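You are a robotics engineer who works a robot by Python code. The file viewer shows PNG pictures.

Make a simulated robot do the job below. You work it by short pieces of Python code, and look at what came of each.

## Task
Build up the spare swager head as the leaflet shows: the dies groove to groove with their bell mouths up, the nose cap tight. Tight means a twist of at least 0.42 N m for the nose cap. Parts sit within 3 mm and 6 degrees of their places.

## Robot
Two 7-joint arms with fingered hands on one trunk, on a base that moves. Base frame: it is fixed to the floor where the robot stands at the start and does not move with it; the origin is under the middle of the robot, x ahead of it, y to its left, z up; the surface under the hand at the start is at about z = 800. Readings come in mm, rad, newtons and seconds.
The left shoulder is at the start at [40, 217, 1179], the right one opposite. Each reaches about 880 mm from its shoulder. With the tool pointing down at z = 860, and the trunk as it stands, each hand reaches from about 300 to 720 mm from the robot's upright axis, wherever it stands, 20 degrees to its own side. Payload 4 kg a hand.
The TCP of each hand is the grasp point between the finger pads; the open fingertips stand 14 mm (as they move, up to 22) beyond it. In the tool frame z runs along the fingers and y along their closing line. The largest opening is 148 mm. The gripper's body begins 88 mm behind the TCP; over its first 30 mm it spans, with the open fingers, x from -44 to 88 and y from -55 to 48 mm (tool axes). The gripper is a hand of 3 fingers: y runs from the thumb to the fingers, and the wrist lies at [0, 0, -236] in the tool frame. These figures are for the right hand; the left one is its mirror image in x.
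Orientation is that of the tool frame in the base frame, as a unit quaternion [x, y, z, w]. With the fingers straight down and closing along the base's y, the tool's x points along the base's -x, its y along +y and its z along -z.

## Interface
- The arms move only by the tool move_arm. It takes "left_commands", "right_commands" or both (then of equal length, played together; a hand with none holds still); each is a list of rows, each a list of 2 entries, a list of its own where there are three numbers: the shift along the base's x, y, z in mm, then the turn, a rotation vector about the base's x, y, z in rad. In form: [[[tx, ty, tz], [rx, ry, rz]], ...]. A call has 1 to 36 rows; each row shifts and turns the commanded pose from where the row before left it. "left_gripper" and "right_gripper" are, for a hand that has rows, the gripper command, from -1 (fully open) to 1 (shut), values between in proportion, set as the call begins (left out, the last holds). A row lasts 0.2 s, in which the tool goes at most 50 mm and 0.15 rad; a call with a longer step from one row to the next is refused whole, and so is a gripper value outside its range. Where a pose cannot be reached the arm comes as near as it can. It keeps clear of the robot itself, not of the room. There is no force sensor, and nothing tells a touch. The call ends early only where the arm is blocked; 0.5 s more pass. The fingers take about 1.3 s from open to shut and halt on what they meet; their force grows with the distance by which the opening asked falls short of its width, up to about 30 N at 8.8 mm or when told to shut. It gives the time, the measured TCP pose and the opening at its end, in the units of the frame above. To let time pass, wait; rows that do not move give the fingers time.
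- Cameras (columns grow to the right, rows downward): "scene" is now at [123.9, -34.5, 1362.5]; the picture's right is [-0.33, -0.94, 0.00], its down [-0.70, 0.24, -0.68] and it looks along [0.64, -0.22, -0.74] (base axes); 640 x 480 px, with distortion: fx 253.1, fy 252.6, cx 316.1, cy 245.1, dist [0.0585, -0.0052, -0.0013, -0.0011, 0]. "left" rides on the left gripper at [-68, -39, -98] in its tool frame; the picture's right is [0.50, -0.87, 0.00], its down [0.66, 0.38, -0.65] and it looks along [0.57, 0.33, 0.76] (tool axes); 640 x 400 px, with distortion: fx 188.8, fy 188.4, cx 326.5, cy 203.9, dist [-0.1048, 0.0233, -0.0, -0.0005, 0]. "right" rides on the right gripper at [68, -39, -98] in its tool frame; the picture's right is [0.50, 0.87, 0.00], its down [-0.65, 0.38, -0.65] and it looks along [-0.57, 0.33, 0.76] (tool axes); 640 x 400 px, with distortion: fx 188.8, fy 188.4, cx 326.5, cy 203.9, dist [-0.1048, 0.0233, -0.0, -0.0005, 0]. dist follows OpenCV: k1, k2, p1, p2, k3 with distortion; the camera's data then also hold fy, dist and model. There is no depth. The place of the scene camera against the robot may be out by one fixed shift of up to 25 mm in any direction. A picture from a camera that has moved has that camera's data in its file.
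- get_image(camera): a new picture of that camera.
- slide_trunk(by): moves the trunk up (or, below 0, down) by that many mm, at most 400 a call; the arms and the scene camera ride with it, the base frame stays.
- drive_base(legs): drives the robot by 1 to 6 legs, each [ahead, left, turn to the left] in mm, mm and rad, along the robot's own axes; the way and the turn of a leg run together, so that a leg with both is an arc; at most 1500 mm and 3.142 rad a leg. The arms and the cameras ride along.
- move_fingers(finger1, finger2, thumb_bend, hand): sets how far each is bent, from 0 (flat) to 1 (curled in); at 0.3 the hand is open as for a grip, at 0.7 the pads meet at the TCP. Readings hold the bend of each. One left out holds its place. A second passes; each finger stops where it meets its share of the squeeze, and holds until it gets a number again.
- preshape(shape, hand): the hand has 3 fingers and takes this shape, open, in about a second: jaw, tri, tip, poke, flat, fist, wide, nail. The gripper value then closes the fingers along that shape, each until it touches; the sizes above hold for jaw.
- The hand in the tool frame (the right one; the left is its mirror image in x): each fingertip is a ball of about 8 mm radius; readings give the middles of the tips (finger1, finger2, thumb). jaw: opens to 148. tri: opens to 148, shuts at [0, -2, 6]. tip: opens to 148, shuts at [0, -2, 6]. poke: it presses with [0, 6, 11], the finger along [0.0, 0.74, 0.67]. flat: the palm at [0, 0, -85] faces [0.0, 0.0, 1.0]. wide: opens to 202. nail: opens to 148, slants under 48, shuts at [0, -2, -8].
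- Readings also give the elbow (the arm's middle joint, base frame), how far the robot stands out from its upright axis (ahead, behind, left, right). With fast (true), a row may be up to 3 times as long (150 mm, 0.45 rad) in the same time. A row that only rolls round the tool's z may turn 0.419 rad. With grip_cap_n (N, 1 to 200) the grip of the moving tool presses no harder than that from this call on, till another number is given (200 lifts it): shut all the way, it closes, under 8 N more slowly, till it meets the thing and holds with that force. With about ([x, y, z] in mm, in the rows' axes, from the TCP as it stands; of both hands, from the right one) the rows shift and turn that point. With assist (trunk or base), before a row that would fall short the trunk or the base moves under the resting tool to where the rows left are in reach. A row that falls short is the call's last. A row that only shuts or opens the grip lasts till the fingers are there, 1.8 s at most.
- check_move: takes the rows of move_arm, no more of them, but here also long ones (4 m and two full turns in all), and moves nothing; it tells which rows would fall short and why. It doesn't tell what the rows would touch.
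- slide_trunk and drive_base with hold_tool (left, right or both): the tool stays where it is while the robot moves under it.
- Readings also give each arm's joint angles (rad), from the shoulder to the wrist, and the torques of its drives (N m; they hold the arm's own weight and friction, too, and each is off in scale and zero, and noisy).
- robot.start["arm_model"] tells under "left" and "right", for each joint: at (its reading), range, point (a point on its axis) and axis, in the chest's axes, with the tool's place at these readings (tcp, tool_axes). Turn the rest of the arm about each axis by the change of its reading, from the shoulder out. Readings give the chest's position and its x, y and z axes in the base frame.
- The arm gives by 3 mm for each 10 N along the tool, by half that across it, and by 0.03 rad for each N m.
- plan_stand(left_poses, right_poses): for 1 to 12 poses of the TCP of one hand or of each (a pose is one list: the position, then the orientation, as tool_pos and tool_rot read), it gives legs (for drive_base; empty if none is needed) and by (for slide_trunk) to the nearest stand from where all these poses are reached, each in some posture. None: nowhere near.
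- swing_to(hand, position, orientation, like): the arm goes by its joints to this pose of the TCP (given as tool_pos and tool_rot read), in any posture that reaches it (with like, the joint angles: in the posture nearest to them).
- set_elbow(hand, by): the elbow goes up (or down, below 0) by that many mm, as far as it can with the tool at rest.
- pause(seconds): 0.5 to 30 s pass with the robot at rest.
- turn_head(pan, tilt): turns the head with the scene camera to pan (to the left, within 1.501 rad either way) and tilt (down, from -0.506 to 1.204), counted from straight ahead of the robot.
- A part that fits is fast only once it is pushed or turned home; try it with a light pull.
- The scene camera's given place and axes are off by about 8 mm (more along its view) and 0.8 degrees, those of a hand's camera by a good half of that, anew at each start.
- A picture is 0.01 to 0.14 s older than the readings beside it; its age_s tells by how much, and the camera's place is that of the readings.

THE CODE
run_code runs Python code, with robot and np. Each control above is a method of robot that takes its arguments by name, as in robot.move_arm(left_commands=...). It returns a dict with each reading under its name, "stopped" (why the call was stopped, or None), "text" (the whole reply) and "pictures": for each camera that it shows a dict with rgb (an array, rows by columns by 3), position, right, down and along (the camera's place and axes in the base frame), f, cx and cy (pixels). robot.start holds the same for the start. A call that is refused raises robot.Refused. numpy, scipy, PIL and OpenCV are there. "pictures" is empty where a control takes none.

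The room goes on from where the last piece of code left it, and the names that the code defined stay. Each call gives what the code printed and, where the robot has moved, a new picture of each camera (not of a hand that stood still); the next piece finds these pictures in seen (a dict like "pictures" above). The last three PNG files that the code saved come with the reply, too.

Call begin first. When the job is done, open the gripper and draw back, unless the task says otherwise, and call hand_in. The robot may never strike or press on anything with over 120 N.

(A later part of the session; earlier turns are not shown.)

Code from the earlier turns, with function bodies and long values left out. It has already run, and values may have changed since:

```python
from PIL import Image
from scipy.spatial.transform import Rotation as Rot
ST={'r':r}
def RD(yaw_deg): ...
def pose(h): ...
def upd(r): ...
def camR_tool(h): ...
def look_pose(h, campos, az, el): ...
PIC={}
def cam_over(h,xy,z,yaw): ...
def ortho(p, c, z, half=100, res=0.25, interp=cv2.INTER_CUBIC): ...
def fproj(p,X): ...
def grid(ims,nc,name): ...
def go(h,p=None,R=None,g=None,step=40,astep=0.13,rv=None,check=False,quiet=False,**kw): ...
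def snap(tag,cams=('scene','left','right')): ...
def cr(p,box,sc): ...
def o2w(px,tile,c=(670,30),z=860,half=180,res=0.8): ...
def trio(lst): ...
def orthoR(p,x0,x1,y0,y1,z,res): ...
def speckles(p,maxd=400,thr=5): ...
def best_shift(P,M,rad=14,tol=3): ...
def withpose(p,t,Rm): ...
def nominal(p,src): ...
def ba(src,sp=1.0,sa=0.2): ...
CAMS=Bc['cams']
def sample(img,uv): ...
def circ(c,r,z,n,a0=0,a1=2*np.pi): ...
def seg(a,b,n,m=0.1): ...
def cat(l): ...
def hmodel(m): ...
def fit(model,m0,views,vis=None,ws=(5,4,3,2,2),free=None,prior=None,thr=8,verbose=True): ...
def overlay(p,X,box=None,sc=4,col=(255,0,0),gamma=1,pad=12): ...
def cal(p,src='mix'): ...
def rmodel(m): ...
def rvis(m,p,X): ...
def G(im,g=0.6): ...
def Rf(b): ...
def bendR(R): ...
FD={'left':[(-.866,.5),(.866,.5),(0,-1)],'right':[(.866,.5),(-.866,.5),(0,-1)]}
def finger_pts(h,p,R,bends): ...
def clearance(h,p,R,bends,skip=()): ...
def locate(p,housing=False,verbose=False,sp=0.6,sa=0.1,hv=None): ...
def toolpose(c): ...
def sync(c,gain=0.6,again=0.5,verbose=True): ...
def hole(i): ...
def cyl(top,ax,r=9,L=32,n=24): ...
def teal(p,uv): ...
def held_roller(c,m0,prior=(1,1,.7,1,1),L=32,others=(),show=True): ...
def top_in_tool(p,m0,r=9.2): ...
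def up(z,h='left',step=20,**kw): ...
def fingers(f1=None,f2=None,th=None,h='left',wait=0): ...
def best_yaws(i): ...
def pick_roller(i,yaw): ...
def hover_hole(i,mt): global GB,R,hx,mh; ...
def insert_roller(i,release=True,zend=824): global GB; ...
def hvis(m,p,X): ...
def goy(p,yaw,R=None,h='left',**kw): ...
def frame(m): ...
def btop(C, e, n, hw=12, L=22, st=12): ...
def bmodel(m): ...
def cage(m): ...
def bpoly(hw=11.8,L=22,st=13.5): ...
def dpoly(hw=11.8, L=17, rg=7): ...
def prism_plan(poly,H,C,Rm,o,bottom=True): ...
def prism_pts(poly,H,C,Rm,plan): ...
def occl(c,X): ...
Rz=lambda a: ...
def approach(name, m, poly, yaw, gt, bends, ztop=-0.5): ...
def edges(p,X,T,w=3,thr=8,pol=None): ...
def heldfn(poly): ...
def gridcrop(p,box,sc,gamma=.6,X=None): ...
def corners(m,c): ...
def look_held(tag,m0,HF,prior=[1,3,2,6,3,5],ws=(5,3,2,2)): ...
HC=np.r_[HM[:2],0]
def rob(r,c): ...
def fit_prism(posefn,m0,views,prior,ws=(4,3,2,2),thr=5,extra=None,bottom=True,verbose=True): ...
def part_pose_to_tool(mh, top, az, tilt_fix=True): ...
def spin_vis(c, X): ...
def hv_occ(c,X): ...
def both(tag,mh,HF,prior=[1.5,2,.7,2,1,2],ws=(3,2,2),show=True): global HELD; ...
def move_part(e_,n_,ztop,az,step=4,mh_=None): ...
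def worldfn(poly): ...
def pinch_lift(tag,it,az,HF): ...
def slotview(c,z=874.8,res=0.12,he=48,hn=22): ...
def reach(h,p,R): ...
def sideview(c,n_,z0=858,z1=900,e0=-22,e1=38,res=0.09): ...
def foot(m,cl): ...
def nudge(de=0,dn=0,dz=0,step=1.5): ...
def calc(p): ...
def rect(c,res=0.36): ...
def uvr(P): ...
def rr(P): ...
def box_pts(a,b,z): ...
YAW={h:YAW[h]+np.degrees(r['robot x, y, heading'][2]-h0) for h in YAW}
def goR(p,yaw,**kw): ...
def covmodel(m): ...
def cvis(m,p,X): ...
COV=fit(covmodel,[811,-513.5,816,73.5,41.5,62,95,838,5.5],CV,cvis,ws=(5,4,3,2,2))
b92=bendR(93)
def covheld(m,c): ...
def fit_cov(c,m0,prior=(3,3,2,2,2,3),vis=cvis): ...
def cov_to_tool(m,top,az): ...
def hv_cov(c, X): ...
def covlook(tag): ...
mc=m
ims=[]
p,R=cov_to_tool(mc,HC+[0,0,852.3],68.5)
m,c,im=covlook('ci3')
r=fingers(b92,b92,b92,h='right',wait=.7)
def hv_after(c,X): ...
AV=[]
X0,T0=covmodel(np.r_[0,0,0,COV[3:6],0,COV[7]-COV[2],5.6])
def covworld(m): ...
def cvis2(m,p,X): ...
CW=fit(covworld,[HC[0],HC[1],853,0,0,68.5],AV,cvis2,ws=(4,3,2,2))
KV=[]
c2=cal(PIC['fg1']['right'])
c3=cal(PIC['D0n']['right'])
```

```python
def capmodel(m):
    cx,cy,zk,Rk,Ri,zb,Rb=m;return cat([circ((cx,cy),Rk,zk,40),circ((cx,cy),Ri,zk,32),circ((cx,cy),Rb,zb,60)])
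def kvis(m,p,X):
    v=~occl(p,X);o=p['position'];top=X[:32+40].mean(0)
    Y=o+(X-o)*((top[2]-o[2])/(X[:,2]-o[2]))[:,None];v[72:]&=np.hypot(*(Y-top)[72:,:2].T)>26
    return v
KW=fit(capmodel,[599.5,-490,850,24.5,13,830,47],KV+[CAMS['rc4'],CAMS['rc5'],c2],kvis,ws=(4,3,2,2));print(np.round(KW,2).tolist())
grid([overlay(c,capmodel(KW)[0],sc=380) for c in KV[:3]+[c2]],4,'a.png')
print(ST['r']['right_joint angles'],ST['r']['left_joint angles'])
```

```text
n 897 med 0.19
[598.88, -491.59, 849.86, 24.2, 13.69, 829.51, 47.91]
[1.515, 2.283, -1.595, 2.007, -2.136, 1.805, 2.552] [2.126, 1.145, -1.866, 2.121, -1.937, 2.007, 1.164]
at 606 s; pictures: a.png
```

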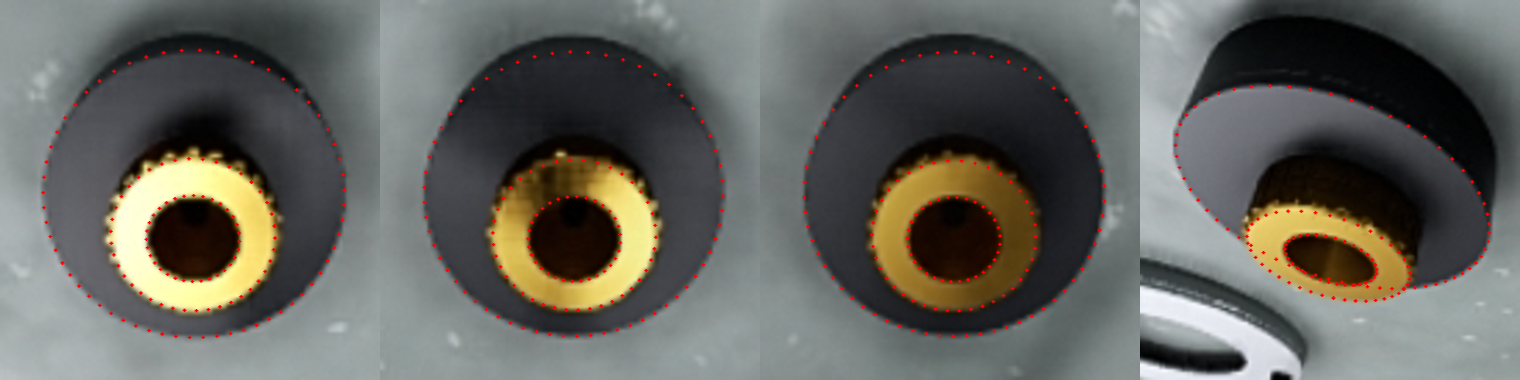

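```python
up(1030,h='right')
goR((623,-66,1030),85,step=30)
h0=ST['r']['robot x, y, heading'][2]
r=upd(robot.drive_base(legs=[[0,0,-1.128]]))
r=upd(robot.turn_head(pan=0,tilt=0.9))
r=upd(robot.pause(seconds=1));print(r['robot x, y, heading'],r['right_tool_pos'],r['left_tool_pos'])
CMD={h:pose(h) for h in('left','right')}
YAW={h:YAW[h]+np.degrees(r['robot x, y, heading'][2]-h0) for h in YAW};print(YAW)
```

```text
right at [ 623.1  -67.  1031.1] err [ 0.1 -1.   1.1] ang [ 0.1 -0.4 -0.1] w 147.3 q7 0.88
[107.2, -102.3, -0.369] [359.1, -557.4, 1031.2] [582.0, 65.4, 1049.9]
{'left': np.float64(119.31245064584301), 'right': np.float64(19.682811355086145)}
at 619 s; pictures: scene, right, left
```

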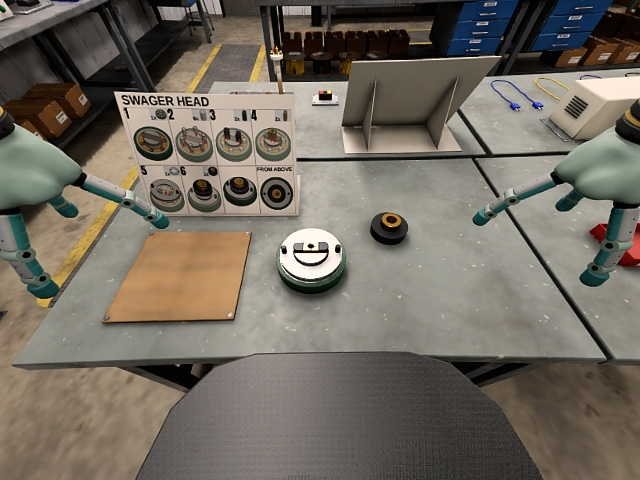

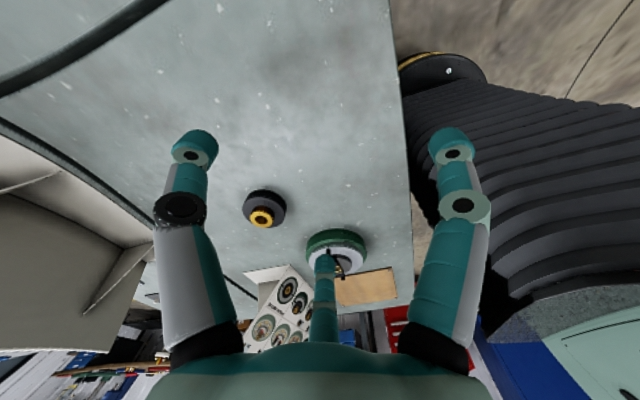

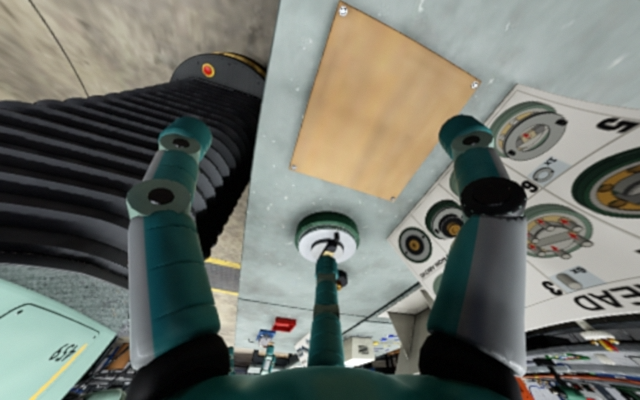

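```python
gval=lambda w:1-2*w/148
goR((KW[0],KW[1],950),110,g=gval(72))
goR((KW[0],KW[1],890),200)
d=snap('kg0',['right']);c=locate(d['right'],False,True,sp=1.5);sync(c,.9)
m=fit(capmodel,KW,[c],kvis,ws=(4,3,2),free=[0,1]);print(m-KW)
go('right',(m[0],m[1],848),RD(200),step=8)
d=snap('kg1',['right']);c=locate(d['right'],False,True,sp=1);sync(c,.7)
m=fit(capmodel,KW,[c],kvis,ws=(4,3,2),free=[0,1]);print(m-KW)
tp,tR=toolpose(c);print('knob top in tool',tR.inv().apply(m[:3]-tp),c['right_tips'].tolist())
Image.fromarray(overlay(c,capmodel(m)[0],sc=700,pad=30)).save('a.png')
```

```text
right at [ 597.1 -492.9  950.7] err [-1.8 -1.3  0.7] ang [ 0.1 -0.1  0.2] w 71.7 q7 -0.567
right at [ 598.3 -491.4  890.6] err [-0.6  0.2  0.6] ang [-0.1  0.1  0.3] w 71.7 q7 -2.021
loc right nsp 13 [0.35, 0.21, -0.58, -0.01, -0.0, -0.07]
true-cmd [-1.   1.3 -1.2] [-0.13, 0.07, 0.1]
n 121 med 0.22
[-0.   0.1  0.   0.   0.   0.   0. ]
right at [ 594.9 -492.6  850. ] err [-4.  -1.1  2. ] ang [-0.1  0.1  0. ] w 71.7 q7 -2.002
loc right nsp 12 [1.07, -0.23, -0.19, -0.01, -0.02, -0.03]
true-cmd [-1.9 -0.3  1. ] [-0.1, 0.1, -0.05]
n 112 med 0.22
[0.  0.2 0.  0.  0.  0.  0. ]
knob top in tool [ 1.9  0.3 -0.9] [[37.2, 22.4, 6.2], [-37.3, 22.7, 6.7], [-0.3, -44.8, 4.7]]
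at 628 s; pictures: scene, right, a.png
```

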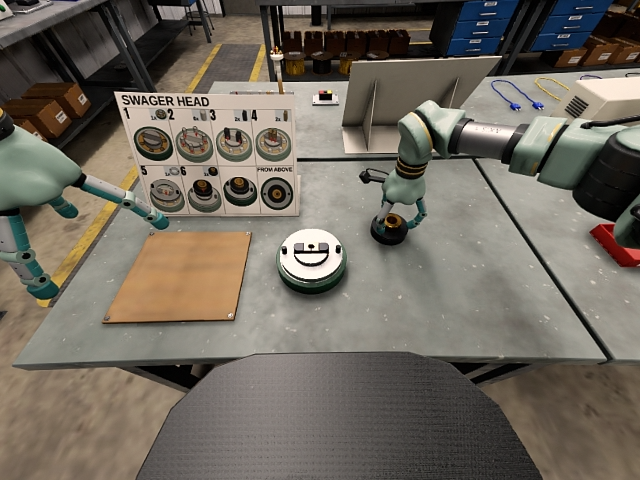

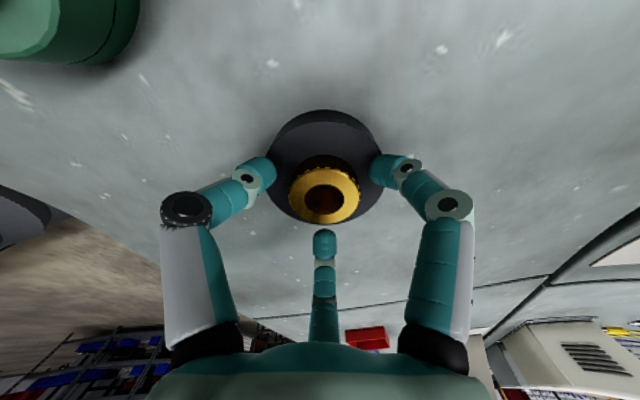

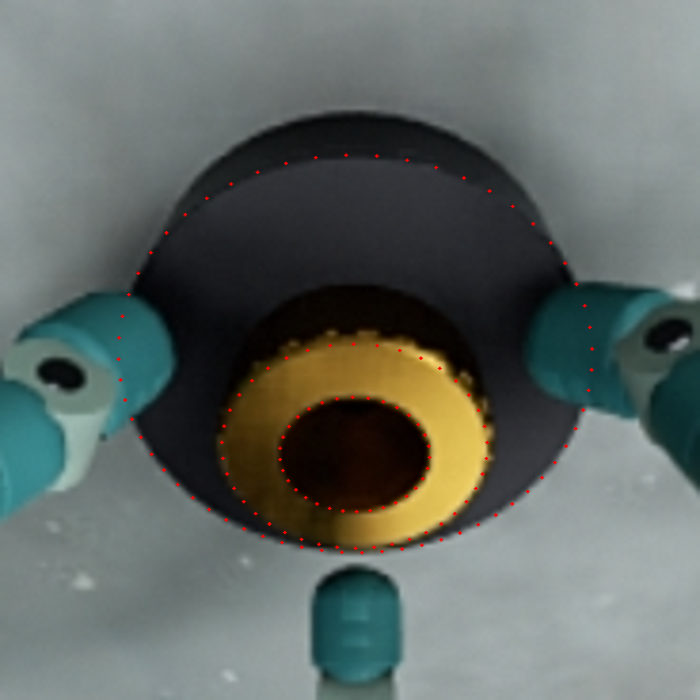

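```python
go('right',(m[0]+.4,m[1],847.3),RD(200),step=2)
r=go('right',g=gval(52),quiet=True);print(r['right_fingertips'])
r=go('right',g=gval(40),grip_cap_n=30,quiet=True);r=upd(robot.pause(seconds=1));print(r['right_fingertips'],r['right_gripper_width'])
K0,KT0=capmodel(np.r_[0,0,0,KW[3:5],KW[5]-KW[2],KW[6]])
def capheld(m,c):
    tp,tR=toolpose(c);Rt=Rot.from_rotvec(np.radians([m[3],m[4],0])).as_matrix()@RD(0).as_matrix().T
    return tp+tR.apply(m[:3]),tR.as_matrix()@Rt
def fit_cap(c,m0,prior=(3,3,2,2,2)):
    def model(m):
        C,Rm=capheld(m,c);return C+K0@Rm.T,KT0@Rm.T
    m=fit(model,m0,[c],kvis,ws=(4,3,2,2),prior=prior,verbose=False);C,Rm=capheld(m,c);B=C-47.9*Rm[:,2]
    print('cap in tool',np.round(m,2).tolist(),'knob top',C,'rim off axis',B-HC,'tilt',np.round(np.degrees(Rm[:2,2]),2).tolist())
    return m,model(m)[0]
d=snap('kg2',['right']);c=locate(d['right'],False,sp=1);mk,X=fit_cap(c,[0,0,-2.5,0,0]);im1=overlay(c,X,sc=600,pad=30)
go('right',CMD['right'][0]+[0,0,8],step=2);print(ST['r']['right_fingertips'])
d=snap('kg3',['right']);c=locate(d['right'],False,sp=1);mk,X=fit_cap(c,mk)
grid([im1,overlay(c,X,sc=600,pad=30)],2,'a.png')
```

```text
right at [ 599.3 -491.5  849.3] err [-0.  -0.1  2. ] ang [-0.1  0.1  0. ] w 71.7 q7 -2.009
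[[30.3, 16.7, 6.2], [-29.5, 17.0, 6.2], [0.0, -33.6, 6.2]]
[[24.5, 13.5, 5.3], [-26.2, 14.5, 4.6], [0.3, -28.6, 4.9]] 45.5
cap in tool [-0.56, 0.46, -2.86, 0.1, 0.11] knob top [ 599.3 -492.4  849.7] rim off axis [  20.9 -234.8  801.8] tilt [0.02, -0.04]
right at [ 599.3 -492.4  857.4] err [-0.  -1.   2.1] ang [-0.1  0.1  0. ] w 45.5 q7 -2.005
[[24.5, 13.5, 5.3], [-26.2, 14.5, 4.6], [0.3, -28.6, 4.9]]
cap in tool [-0.46, 0.32, -2.93, 0.01, 0.2] knob top [ 599.3 -491.4  858.9] rim off axis [  21.  -233.9  811. ] tilt [-0.1, 0.03]
at 634 s; pictures: scene, right, a.png
```

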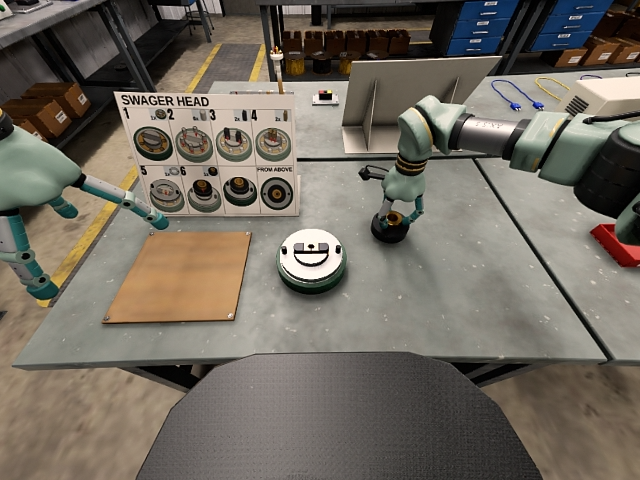

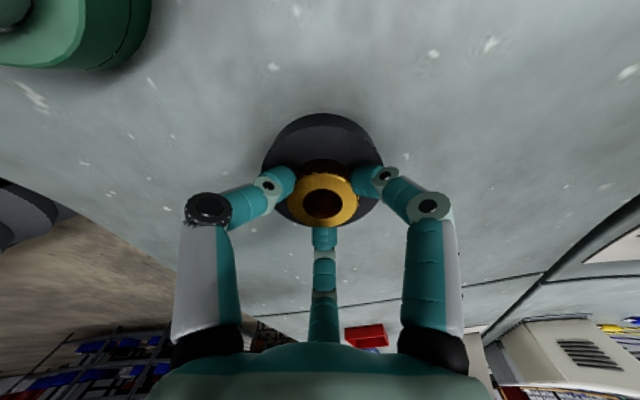

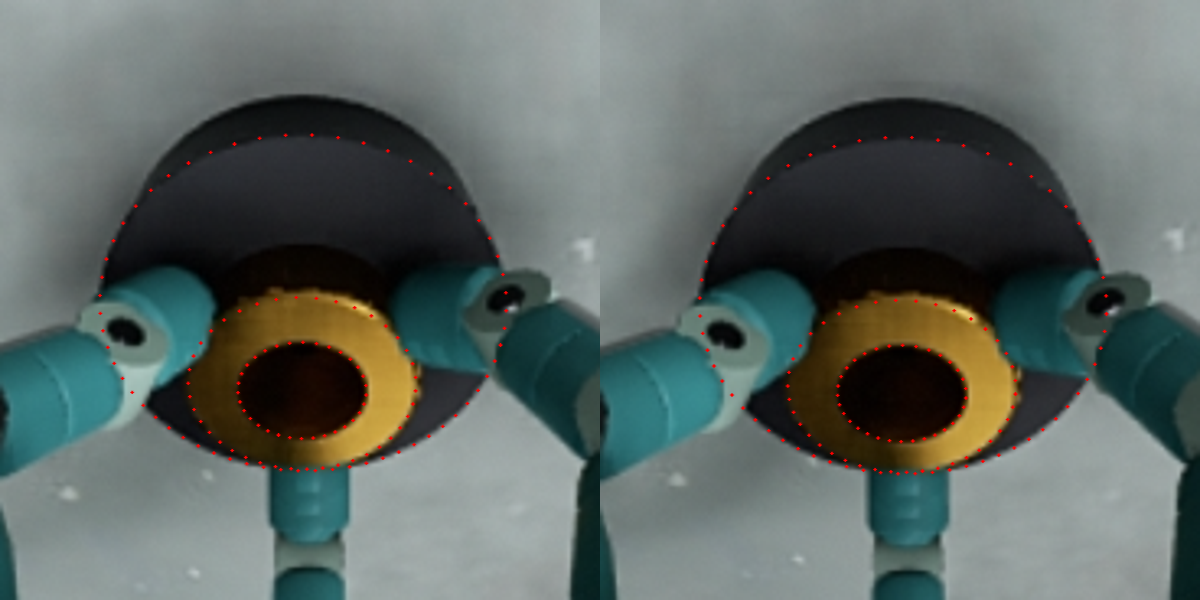

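```python
up(945,h='right',step=12)
fingers(.1,None,.1);fingers(None,1.0,None)
a=np.radians(85);LO=look_pose('left',HC+280*np.array([np.cos(a),np.sin(a),0])+[0,0,935],255,-8)
print(LO[0]);go('left',*LO,step=20,astep=.08)
def cap_to_tool(m,top,yaw):
    Rt=Rot.from_rotvec(np.radians([m[3],m[4],0])).as_matrix()@RD(0).as_matrix().T
    R=Rot.from_matrix(Rz(yaw)@Rt.T);return np.array(top)-R.apply(m[:3]),R
p,R=cap_to_tool(mk,HC+[0,0,945],255);goR(p,255,R=R,step=20)
upd(robot.pause(seconds=.5))
XC=np.vstack([circ(CW,COV[3],CW[2],72)[0]]);TC=circ(CW,COV[3],CW[2],72)[1]
def hv_cap(c,X):
    v=hv_after(c,X)&(X[:,2]<845);o=c['position'];top=CMD['right'][0]
    for dz,r_ in((0,27),(-18,50),(-30,50),(-45,50)):
        z=top[2]+dz;Y=o+(X-o)*((z-o[2])/(X[:,2]-o[2]))[:,None];v&=(z>o[2])|(np.hypot(*(Y-top)[:,:2].T)>r_)
    return v
def caplook(tag,left=True):
    d=snap(tag,['right','left']);c=locate(d['right'],True,True,hv=hv_cap,sp=1);m,X=fit_cap(c,mk,prior=(1,1,1,1,1))
    cl=locate(d['left'],True,False,hv=hv_cap,sp=1.5);C,Rm=capheld(m,c)
    Xr=C+circ((0,0),47.9,-47.9,40)[0]@Rm.T
    im=np.hstack([overlay(c,np.vstack([X,XC]),(200,40,450,290),2.8),overlay(cl,np.vstack([X[72:],Xr,XC]),sc=700,gamma=.7)[::-1,::-1]])
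    return m,c,im
m,c,im=caplook('ki0');sync(c,.9)
p,R=cap_to_tool(mk,HC+[0,0,929],255);go('right',p,R,step=4)
m,c,im=caplook('ki1');sync(c,.8)
Image.fromarray(im).save('a.png')
```

```text
[571.1 -98.  913.1]
left at [ 570.8 -101.7  912.7] err [-0.3 -3.7 -0.4] ang [ 0.  -0.1  0.1] w 169.2 q7 1.121
right at [ 580.5 -258.5  943.8] err [ 2.3 -1.5  1.7] ang [ 0.3  0.2 -0.2] w 44.8 q7 -2.426
loc right nsp 14 [0.85, -1.03, -0.63, 0.01, 0.05, -0.02]
cap in tool [-0.46, 0.22, -2.55, 0.21, 0.06] knob top [ 579.2 -258.   944.6] rim off axis [  0.4  -0.5 896.7] tilt [0.47, -0.04]
true-cmd [ 0.9 -0.5 -0. ] [0.12, 0.24, -0.21]
right at [ 578.3 -258.2  927.5] err [ 0.1 -1.2  1.4] ang [ 0.1  0.3 -0.3] w 44.8 q7 -2.41
loc right nsp 17 [-0.05, 0.75, -0.68, -0.02, -0.03, 0.02]
cap in tool [-0.41, 0.12, -2.59, 0.17, 0.07] knob top [ 578.7 -256.9  929. ] rim off axis [ -0.1   0.7 881.1] tilt [0.48, 0.02]
true-cmd [0.5 0.6 0.3] [0.06, 0.29, -0.25]
at 647 s; pictures: scene, right, left, a.png
```

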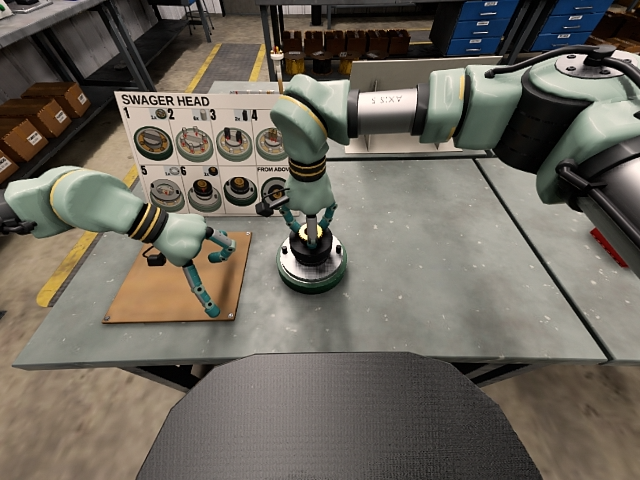

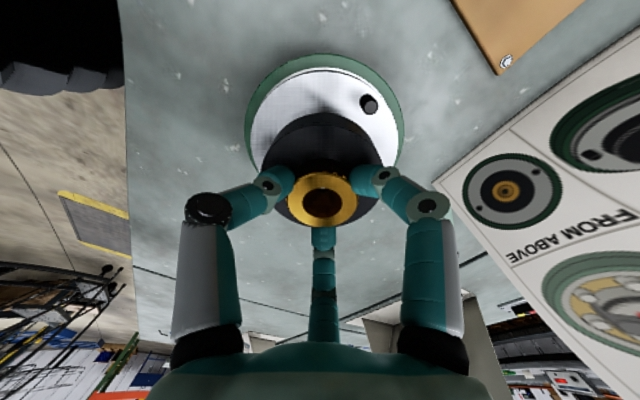

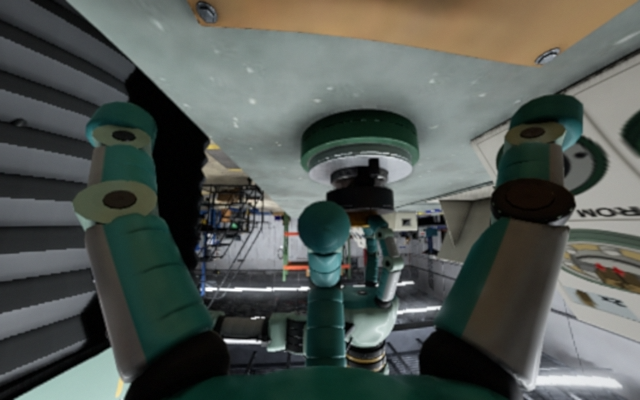

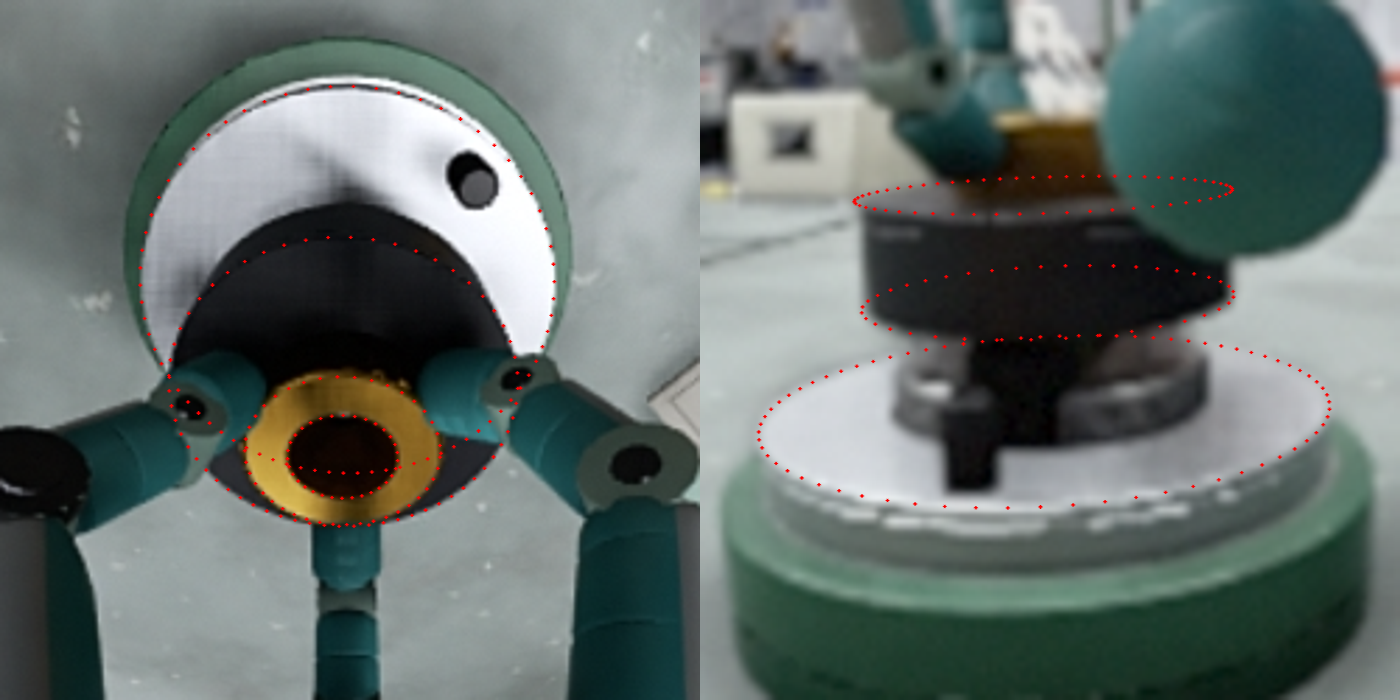

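```python
mk=(mk+m)/2
for z in (920,913,909,906,904,902):
    p,R=cap_to_tool(mk,HC+[0,0,z],255);go('right',p,R,step=2,quiet=True)
    m,c,im=caplook('ki2');C,Rm=capheld(m,c);tp,_=toolpose(c)
    print('   z cmd',z,'lag %.1f'%(C[2]-z),'tq',ST['r']['right_joint torques'],c['right_tips'][:,2])
    if C[2]-z>1.4:print('CONTACT');break
    CMD['right']=(CMD['right'][0]+0.5*(tp-CMD['right'][0])*[1,1,0],CMD['right'][1])
Image.fromarray(im).save('a.png')
```

```text
loc right nsp 16 [-0.75, 0.54, -0.87, 0.0, -0.0, 0.02]
cap in tool [-0.77, 0.41, -2.12, 0.13, -0.16] knob top [ 577.3 -258.4  919.3] rim off axis [ -1.2  -1.2 871.4] tilt [0.12, 0.34]
   z cmd 920 lag -0.7 tq [27.9, 1.21, 12.59, 0.03, -0.01, -0.12, 0.08] [5.3 4.3 6.6]
loc right nsp 18 [-0.19, 0.09, -0.85, 0.01, -0.09, -0.0]
cap in tool [-0.83, 0.35, -2.04, 0.05, -0.22] knob top [ 577.8 -257.4  911.9] rim off axis [ -0.6  -0.3 864. ] tilt [0.01, 0.52]
   z cmd 913 lag -1.1 tq [27.93, -0.03, 12.76, -0.16, 0.03, -0.18, 0.09] [5.3 4.3 6.6]
loc right nsp 18 [-0.81, 0.09, -0.38, -0.04, -0.07, -0.05]
cap in tool [-0.79, 0.4, -2.09, 0.1, -0.24] knob top [ 578.7 -257.7  908.9] rim off axis [  0.2  -0.6 861. ] tilt [0.09, 0.49]
   z cmd 909 lag -0.1 tq [28.1, -0.15, 12.48, -0.3, 0.02, -0.16, 0.01] [5.3 4.3 6.6]
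loc right nsp 18 [0.07, 0.13, -1.5, -0.04, -0.12, -0.03]
cap in tool [-0.86, 0.67, -2.04, 0.26, -0.05] knob top [ 578.7 -258.3  906.3] rim off axis [  0.3  -0.8 858.4] tilt [0.09, 0.18]
   z cmd 906 lag 0.3 tq [26.17, 0.92, 11.73, 0.67, 0.35, 0.41, 0.06] [5.3 5.1 4.5]
loc right nsp 18 [-0.01, 0.15, -1.44, -0.05, -0.12, 0.03]
cap in tool [-0.85, 0.75, -2.37, 0.27, -0.02] knob top [ 578.7 -258.2  906.3] rim off axis [  0.3  -0.8 858.4] tilt [0.07, 0.15]
   z cmd 904 lag 2.3 tq [23.2, 0.66, 9.3, 0.84, 0.52, 0.44, -0.01] [5.3 5.1 4.5]
CONTACT
at 652 s; pictures: scene, right, a.png
```

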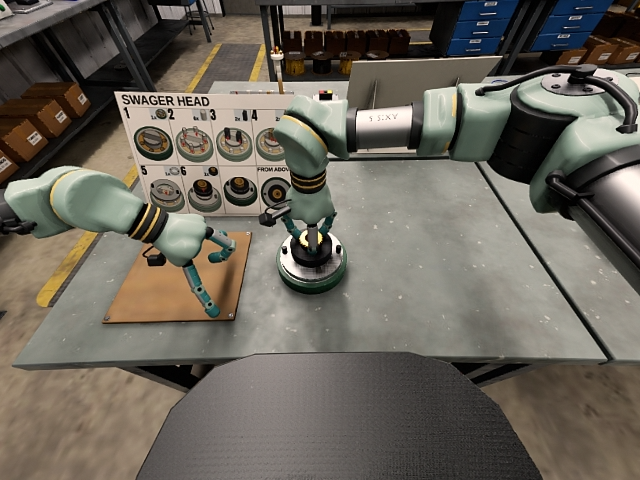

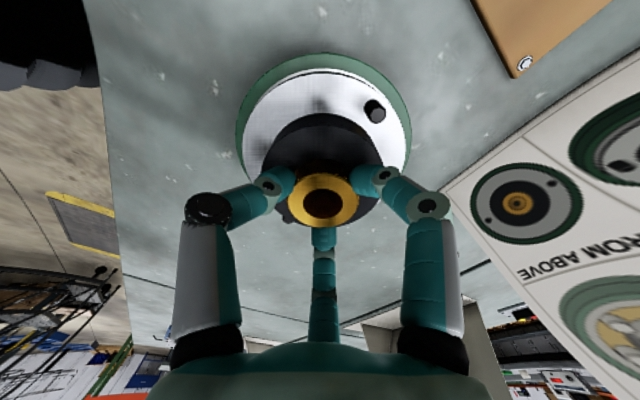

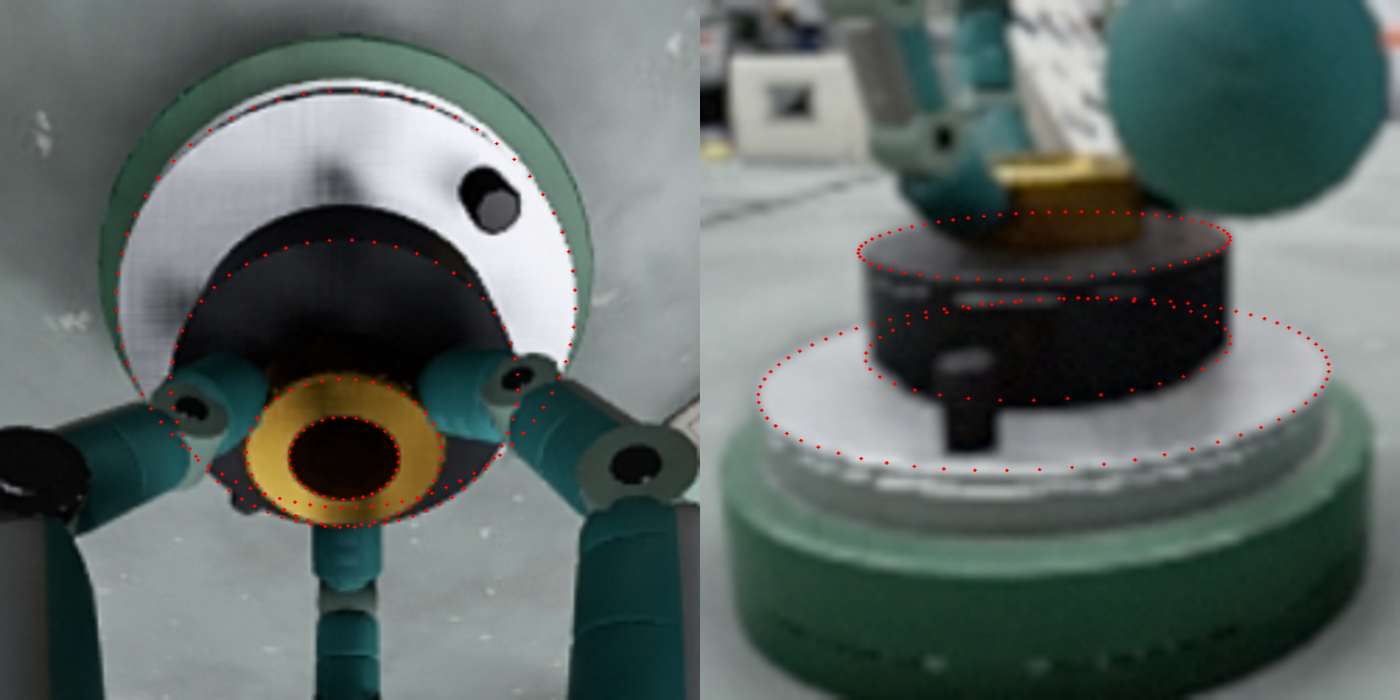

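```python
def pegaz(c,az0=69):
    def model(m):
        a=np.radians(m[0]);e=np.array([np.cos(a),np.sin(a)]);z=CW[2]+20
        return cat([circ(CW[:2]+63*e,5.6,z,16),circ(CW[:2]-63*e,5.6,z,16)])
    def vis(m,p,X):
        v=~occl(p,X);o=p['position']
        for z,r_ in((884,50),(875,50),(904,27)):
            Y=o+(X-o)*((z-o[2])/(X[:,2]-o[2]))[:,None];v&=np.hypot(*(Y-HC)[:,:2].T)>r_
        return v
    return fit(model,[az0],[c],vis,ws=(4,3,2),prior=[10],verbose=False)[0]
def fit_cap(c,m0,prior=(3,3,2,2,2),verbose=False):
    def model(m):
        C,Rm=capheld(m,c);return C+K0@Rm.T,KT0@Rm.T
    m=fit(model,m0,[c],kvis,ws=(4,3,2,2),prior=prior,verbose=False)
    return m,model(m)[0]
LOG=[];zc=904.5
def turn_to(yaw,follow=True):
    global zc
    p,R=cap_to_tool(mk,HC+[0,0,zc],yaw);go('right',p,R,astep=0.08,quiet=True);YAW['right']=yaw
    r=ST['r'];d=snap('kt',['right']);c=locate(d['right'],True,False,hv=hv_cap,sp=1);m,X=fit_cap(c,mk,prior=(1,1,1,1,1))
    C,Rm=capheld(m,c);tp,tR=toolpose(c);tips=c['right_tips']
    tw=np.degrees(np.mean([np.arctan2(d_[0]*t[1]-d_[1]*t[0],d_[0]*t[0]+d_[1]*t[1]) for d_,t in zip(FD['right'],tips)]))
    ya=np.degrees((tR*CMD['right'][1].inv()).as_rotvec()[2])
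    print('yaw %.0f zc %.1f top %s tilt %s tq7 %.2f tq1 %.1f tiptwist %.1f yawlag %.2f peg %.1f q7 %.2f'%(yaw,zc,np.round(C-HC,1),np.round(np.degrees(Rm[:2,2]),1),r['right_joint torques'][6],r['right_joint torques'][0],tw,ya,pegaz(c),r['right_joint angles'][6]))
    LOG.append((yaw,C[2],r['right_joint torques'][6],tw))
    if follow: zc=min(zc,C[2]-1.5)
    CMD['right']=(CMD['right'][0]+0.3*(tp-CMD['right'][0])*[1,1,0],CMD['right'][1])
    return r['right_joint torques'][6],tw,c,X
for y in range(235,114,-20):
    t7,tw,c,X=turn_to(y)
    if abs(t7)>0.45 or abs(tw)>5:break
Image.fromarray(overlay(c,np.vstack([X,XC]),(200,40,450,290),2.8)).save('a.png')
```

```text
yaw 235 zc 904.5 top [  0.   -0.5 906.3] tilt [0.1 0.1] tq7 0.17 tq1 23.4 tiptwist -0.7 yawlag 0.48 peg 68.5 q7 -2.07
yaw 215 zc 904.5 top [ -0.3  -0.3 906.3] tilt [0. 0.] tq7 0.18 tq1 23.0 tiptwist -1.2 yawlag 0.47 peg 69.2 q7 -1.74
yaw 195 zc 904.5 top [ -0.1  -0.5 906.3] tilt [ 0.2 -0.2] tq7 0.14 tq1 23.7 tiptwist -1.2 yawlag 0.30 peg 69.1 q7 -1.41
yaw 175 zc 904.5 top [ -0.2  -0.2 906.6] tilt [-0.3 -0. ] tq7 0.18 tq1 24.1 tiptwist -1.2 yawlag 0.12 peg 69.4 q7 -1.09
yaw 155 zc 904.5 top [ -0.2  -0.3 906.5] tilt [-0.4 -0.2] tq7 0.15 tq1 25.9 tiptwist 0.0 yawlag 0.44 peg 69.1 q7 -0.78
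yaw 135 zc 904.5 top [ -0.7   0.1 906.2] tilt [-0.2 -0. ] tq7 0.16 tq1 25.8 tiptwist -0.7 yawlag 0.60 peg 68.0 q7 -0.49
yaw 115 zc 904.5 top [ -0.4   0.  906.1] tilt [-0.3  0.2] tq7 0.15 tq1 25.7 tiptwist -0.7 yawlag 0.03 peg 69.5 q7 -0.16
at 662 s; pictures: scene, right, a.png
```

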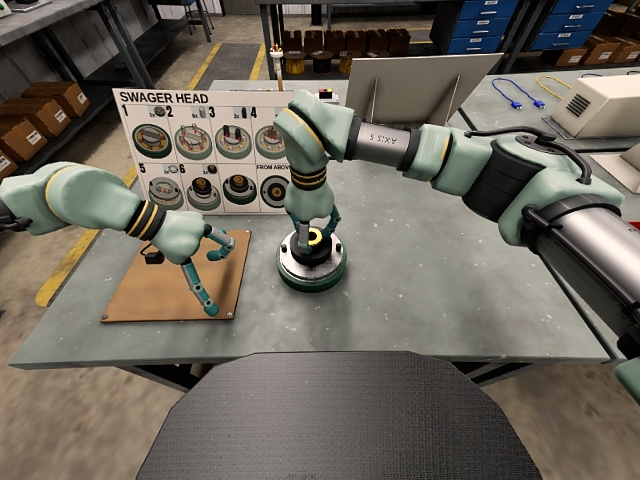

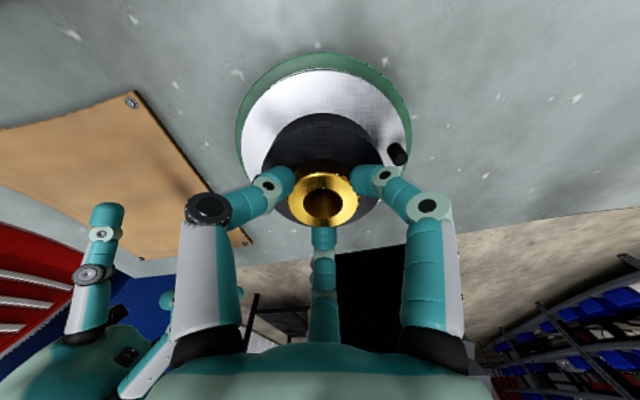

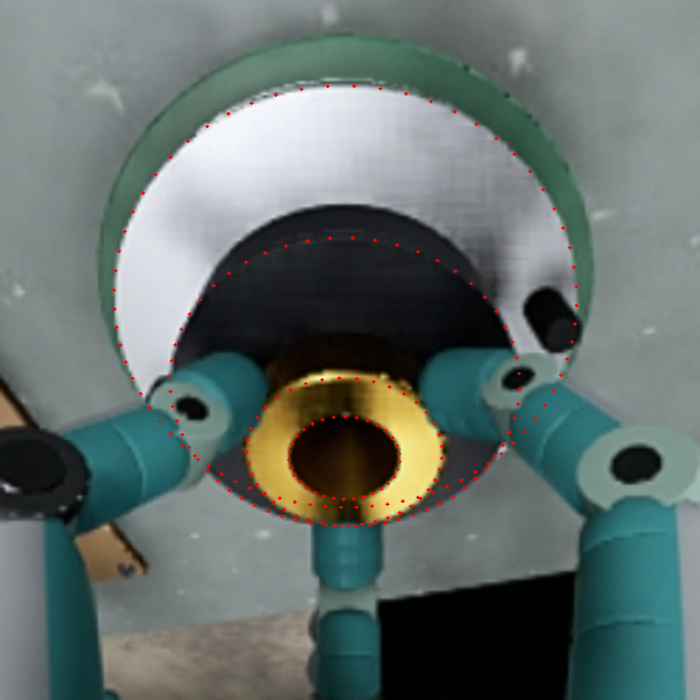

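```python
for y in range(95,-46,-20):
    t7,tw,c,X=turn_to(y)
    if abs(t7)>0.45 or abs(tw)>5:break
Image.fromarray(overlay(c,np.vstack([X,XC]),(200,40,450,290),2.8)).save('a.png')
```

```text
yaw 95 zc 904.5 top [ -0.3   0.2 905.9] tilt [-0.2  0. ] tq7 0.16 tq1 26.1 tiptwist -0.7 yawlag 0.16 peg 68.9 q7 0.16
yaw 75 zc 904.4 top [ -0.4   0.7 905.7] tilt [-0.2  0.3] tq7 0.14 tq1 25.0 tiptwist -1.2 yawlag 0.30 peg 69.0 q7 0.49
yaw 55 zc 904.2 top [ -0.    0.4 906.2] tilt [0.1 0.5] tq7 0.15 tq1 26.9 tiptwist -1.2 yawlag 0.18 peg 68.5 q7 0.84
yaw 35 zc 904.2 top [  0.    0.4 905.8] tilt [0.  0.2] tq7 0.14 tq1 26.2 tiptwist -1.2 yawlag 0.26 peg 69.7 q7 1.20
yaw 15 zc 904.2 top [  0.2   0.9 905.4] tilt [0.1 0.2] tq7 0.17 tq1 26.4 tiptwist -0.6 yawlag 0.33 peg 69.4 q7 1.55
yaw -5 zc 903.9 top [  0.4   0.8 905. ] tilt [-0.1  0.2] tq7 0.14 tq1 25.8 tiptwist 0.1 yawlag 0.12 peg 69.4 q7 1.91
yaw -25 zc 903.5 top [  0.2   0.4 905.2] tilt [0.1 0.2] tq7 0.14 tq1 27.1 tiptwist 0.1 yawlag 0.32 peg 69.2 q7 2.26
yaw -45 zc 903.5 top [  0.5   0.1 905. ] tilt [0.  0.1] tq7 0.18 tq1 24.1 tiptwist -1.4 yawlag 0.24 peg 69.0 q7 2.56
at 674 s; pictures: scene, right, a.png
```

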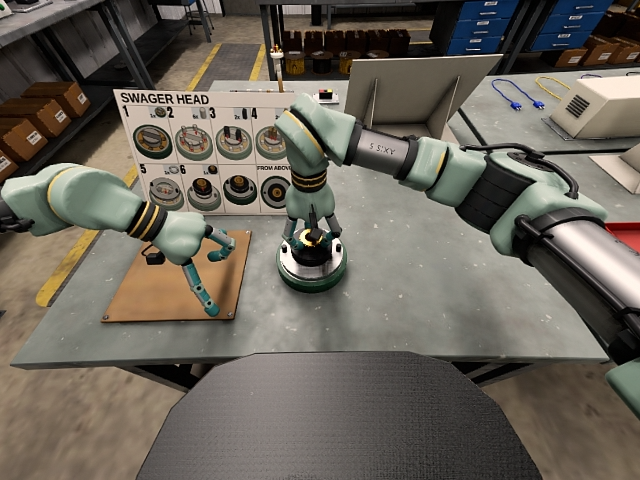

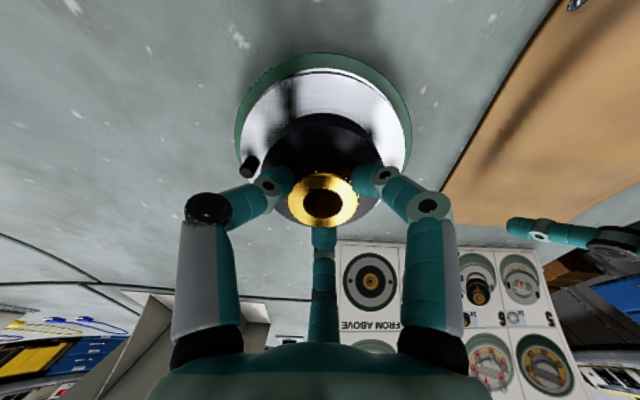

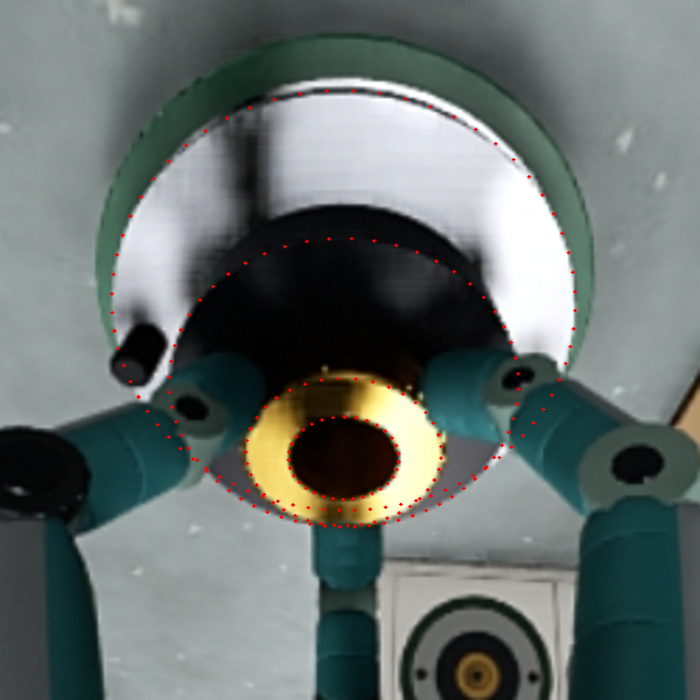

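```python
for zc in (905.5,907,908.2,905):
    t7,tw,c,X=turn_to(-45,follow=False)
```

```text
yaw -45 zc 905.5 top [  0.7   0.3 904.8] tilt [0.1 0.2] tq7 0.06 tq1 28.1 tiptwist -1.4 yawlag 0.27 peg 69.0 q7 2.56
yaw -45 zc 907.0 top [  0.6   0.3 904.9] tilt [0.1 0.1] tq7 0.07 tq1 29.9 tiptwist -1.4 yawlag 0.29 peg 69.0 q7 2.56
yaw -45 zc 908.2 top [  0.5   0.3 905. ] tilt [0.1 0.1] tq7 0.14 tq1 31.9 tiptwist -0.9 yawlag 0.33 peg 69.0 q7 2.56
yaw -45 zc 905.0 top [  0.7   0.3 904.8] tilt [0.1 0.1] tq7 -0.01 tq1 28.8 tiptwist -0.9 yawlag 0.32 peg 69.0 q7 2.56
at 676 s; pictures: scene
```

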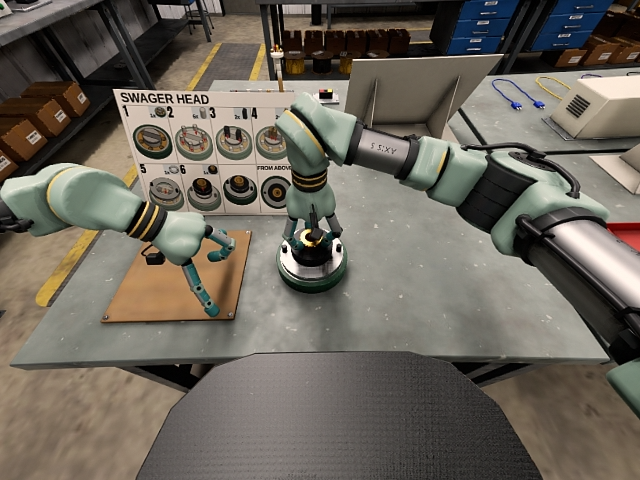

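```python
def regrip(yaw,ztop):
    global mk,zc
    go('right',g=gval(68),quiet=True)
    mk0=np.array([0,0,-3.2,0,0.])
    y0=YAW['right']
    for y in np.linspace(y0,yaw,4)[1:]:
        p,R=cap_to_tool(mk0,HC+[0,0,ztop],y);go('right',p,R,astep=0.14,quiet=True);YAW['right']=y
    d=snap('kr',['right']);c=locate(d['right'],True,False,hv=hv_cap,sp=1);sync(c,.8)
    m,X=fit_cap(c,mk0);C,_=capheld(m,c);print('free cap top',C-HC,'tq7 free',ST['r']['right_joint torques'][6])
    p,R=cap_to_tool(mk0,HC+[0,0,ztop],yaw);go('right',p,R,quiet=True)
    go('right',g=gval(53),quiet=True);go('right',g=gval(40),quiet=True);r=upd(robot.pause(seconds=.7))
    d=snap('kr',['right']);c=locate(d['right'],True,False,hv=hv_cap,sp=1);sync(c,.5)
    mk,X=fit_cap(c,mk0);C,_=capheld(mk,c);print('gripped',np.round(mk,2).tolist(),C-HC,r['right_fingertips'],'tq7',r['right_joint torques'][6])
    mk[3:]=0;zc=C[2]-1
regrip(255,904.9)
for y in range(240,-46,-15):
    t7,tw,c,X=turn_to(y)
    if abs(t7)>0.4 or abs(tw)>4:break
Image.fromarray(overlay(c,np.vstack([X,XC]),(200,40,450,290),2.8)).save('a.png')
```

```text
true-cmd [-1.1  0.4  0.8] [-0.14, 0.09, -0.11]
free cap top [  0.3  -0.6 904.7] tq7 free -0.04
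true-cmd [-0.1 -0.  -1. ] [-0.19, 0.11, -0.28]
gripped [-0.38, 0.52, -4.1, 0.08, 0.12] [  0.3  -0.5 904.8] [[25.3, 15.2, 5.3], [-24.5, 15.2, 4.6], [0.1, -28.2, 5.5]] tq7 -0.04
yaw 240 zc 903.8 top [  0.4  -0.7 904.6] tilt [0.3 0.1] tq7 0.07 tq1 26.8 tiptwist -0.5 yawlag 0.37 peg 68.3 q7 -2.08
yaw 225 zc 903.1 top [ -0.   -0.5 904.7] tilt [ 0.1 -0. ] tq7 0.09 tq1 26.4 tiptwist 1.0 yawlag 0.33 peg 68.3 q7 -1.81
yaw 210 zc 903.1 top [ -0.1  -0.4 904.8] tilt [ 0.1 -0. ] tq7 0.16 tq1 26.6 tiptwist 1.0 yawlag 0.64 peg 69.1 q7 -1.57
yaw 195 zc 903.1 top [ -0.1  -0.4 904.8] tilt [ 0.1 -0.1] tq7 0.16 tq1 25.9 tiptwist 1.7 yawlag 0.47 peg 69.1 q7 -1.30
yaw 180 zc 903.1 top [ -0.   -0.2 904.8] tilt [-0.1 -0.1] tq7 0.17 tq1 27.0 tiptwist 0.2 yawlag 0.44 peg 69.2 q7 -1.04
yaw 165 zc 903.1 top [  0.   -0.3 904.9] tilt [-0.1 -0.2] tq7 0.16 tq1 24.5 tiptwist 0.2 yawlag 0.51 peg 69.3 q7 -0.80
yaw 150 zc 903.1 top [ -1.   -0.4 905. ] tilt [-0.3 -0.2] tq7 0.13 tq1 27.4 tiptwist 0.2 yawlag 0.68 peg 69.8 q7 -0.55
yaw 135 zc 903.1 top [ -0.8  -0.  904.4] tilt [-0.1 -0.1] tq7 0.14 tq1 26.9 tiptwist 0.2 yawlag 0.47 peg 69.0 q7 -0.30
yaw 120 zc 902.9 top [ -0.6   0.  904.3] tilt [-0.2 -0. ] tq7 0.14 tq1 26.8 tiptwist 0.2 yawlag 0.45 peg 70.0 q7 -0.05
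yaw 105 zc 902.8 top [ -0.2  -0.2 904.5] tilt [-0.1  0. ] tq7 0.15 tq1 27.2 tiptwist 0.2 yawlag 0.60 peg 69.5 q7 0.20
yaw 90 zc 902.8 top [ -0.2   0.2 904.2] tilt [-0.2 -0. ] tq7 0.16 tq1 26.8 tiptwist 0.2 yawlag 0.51 peg 69.1 q7 0.44
yaw 75 zc 902.7 top [ -0.3   0.5 904.2] tilt [-0.3  0.4] tq7 0.17 tq1 27.3 tiptwist 0.2 yawlag 0.37 peg 69.1 q7 0.69
yaw 60 zc 902.7 top [ -0.1   0.3 904.6] tilt [-0.1  0.6] tq7 0.16 tq1 26.7 tiptwist 0.2 yawlag 0.54 peg 68.7 q7 0.94
yaw 45 zc 902.7 top [ -0.1   0.2 904.3] tilt [0.  0.3] tq7 0.16 tq1 27.4 tiptwist 0.2 yawlag 0.51 peg 68.7 q7 1.19
yaw 30 zc 902.7 top [  0.    0.1 904.4] tilt [0.  0.3] tq7 0.10 tq1 26.8 tiptwist 0.2 yawlag 0.41 peg 69.7 q7 1.42
yaw 15 zc 902.7 top [ -0.    0.7 903.8] tilt [-0.1  0.2] tq7 0.17 tq1 26.7 tiptwist 0.2 yawlag 0.49 peg 69.2 q7 1.67
yaw 0 zc 902.3 top [  0.1   0.7 903.5] tilt [-0.2  0.2] tq7 0.12 tq1 26.6 tiptwist 0.2 yawlag 0.41 peg 69.7 q7 1.91
yaw -15 zc 902.0 top [  0.1   0.6 903.6] tilt [-0.1  0.3] tq7 0.15 tq1 26.1 tiptwist -0.1 yawlag 0.48 peg 69.6 q7 2.14
yaw -30 zc 902.0 top [  0.6   0.4 903.2] tilt [0.1 0.2] tq7 0.14 tq1 26.6 tiptwist 0.1 yawlag 0.56 peg 68.9 q7 2.38
yaw -45 zc 901.7 top [  0.7   0.3 903.1] tilt [-0.   0.2] tq7 0.15 tq1 23.8 tiptwist 0.1 yawlag 0.43 peg 69.0 q7 2.61
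at 716 s; pictures: scene, right, a.png
```

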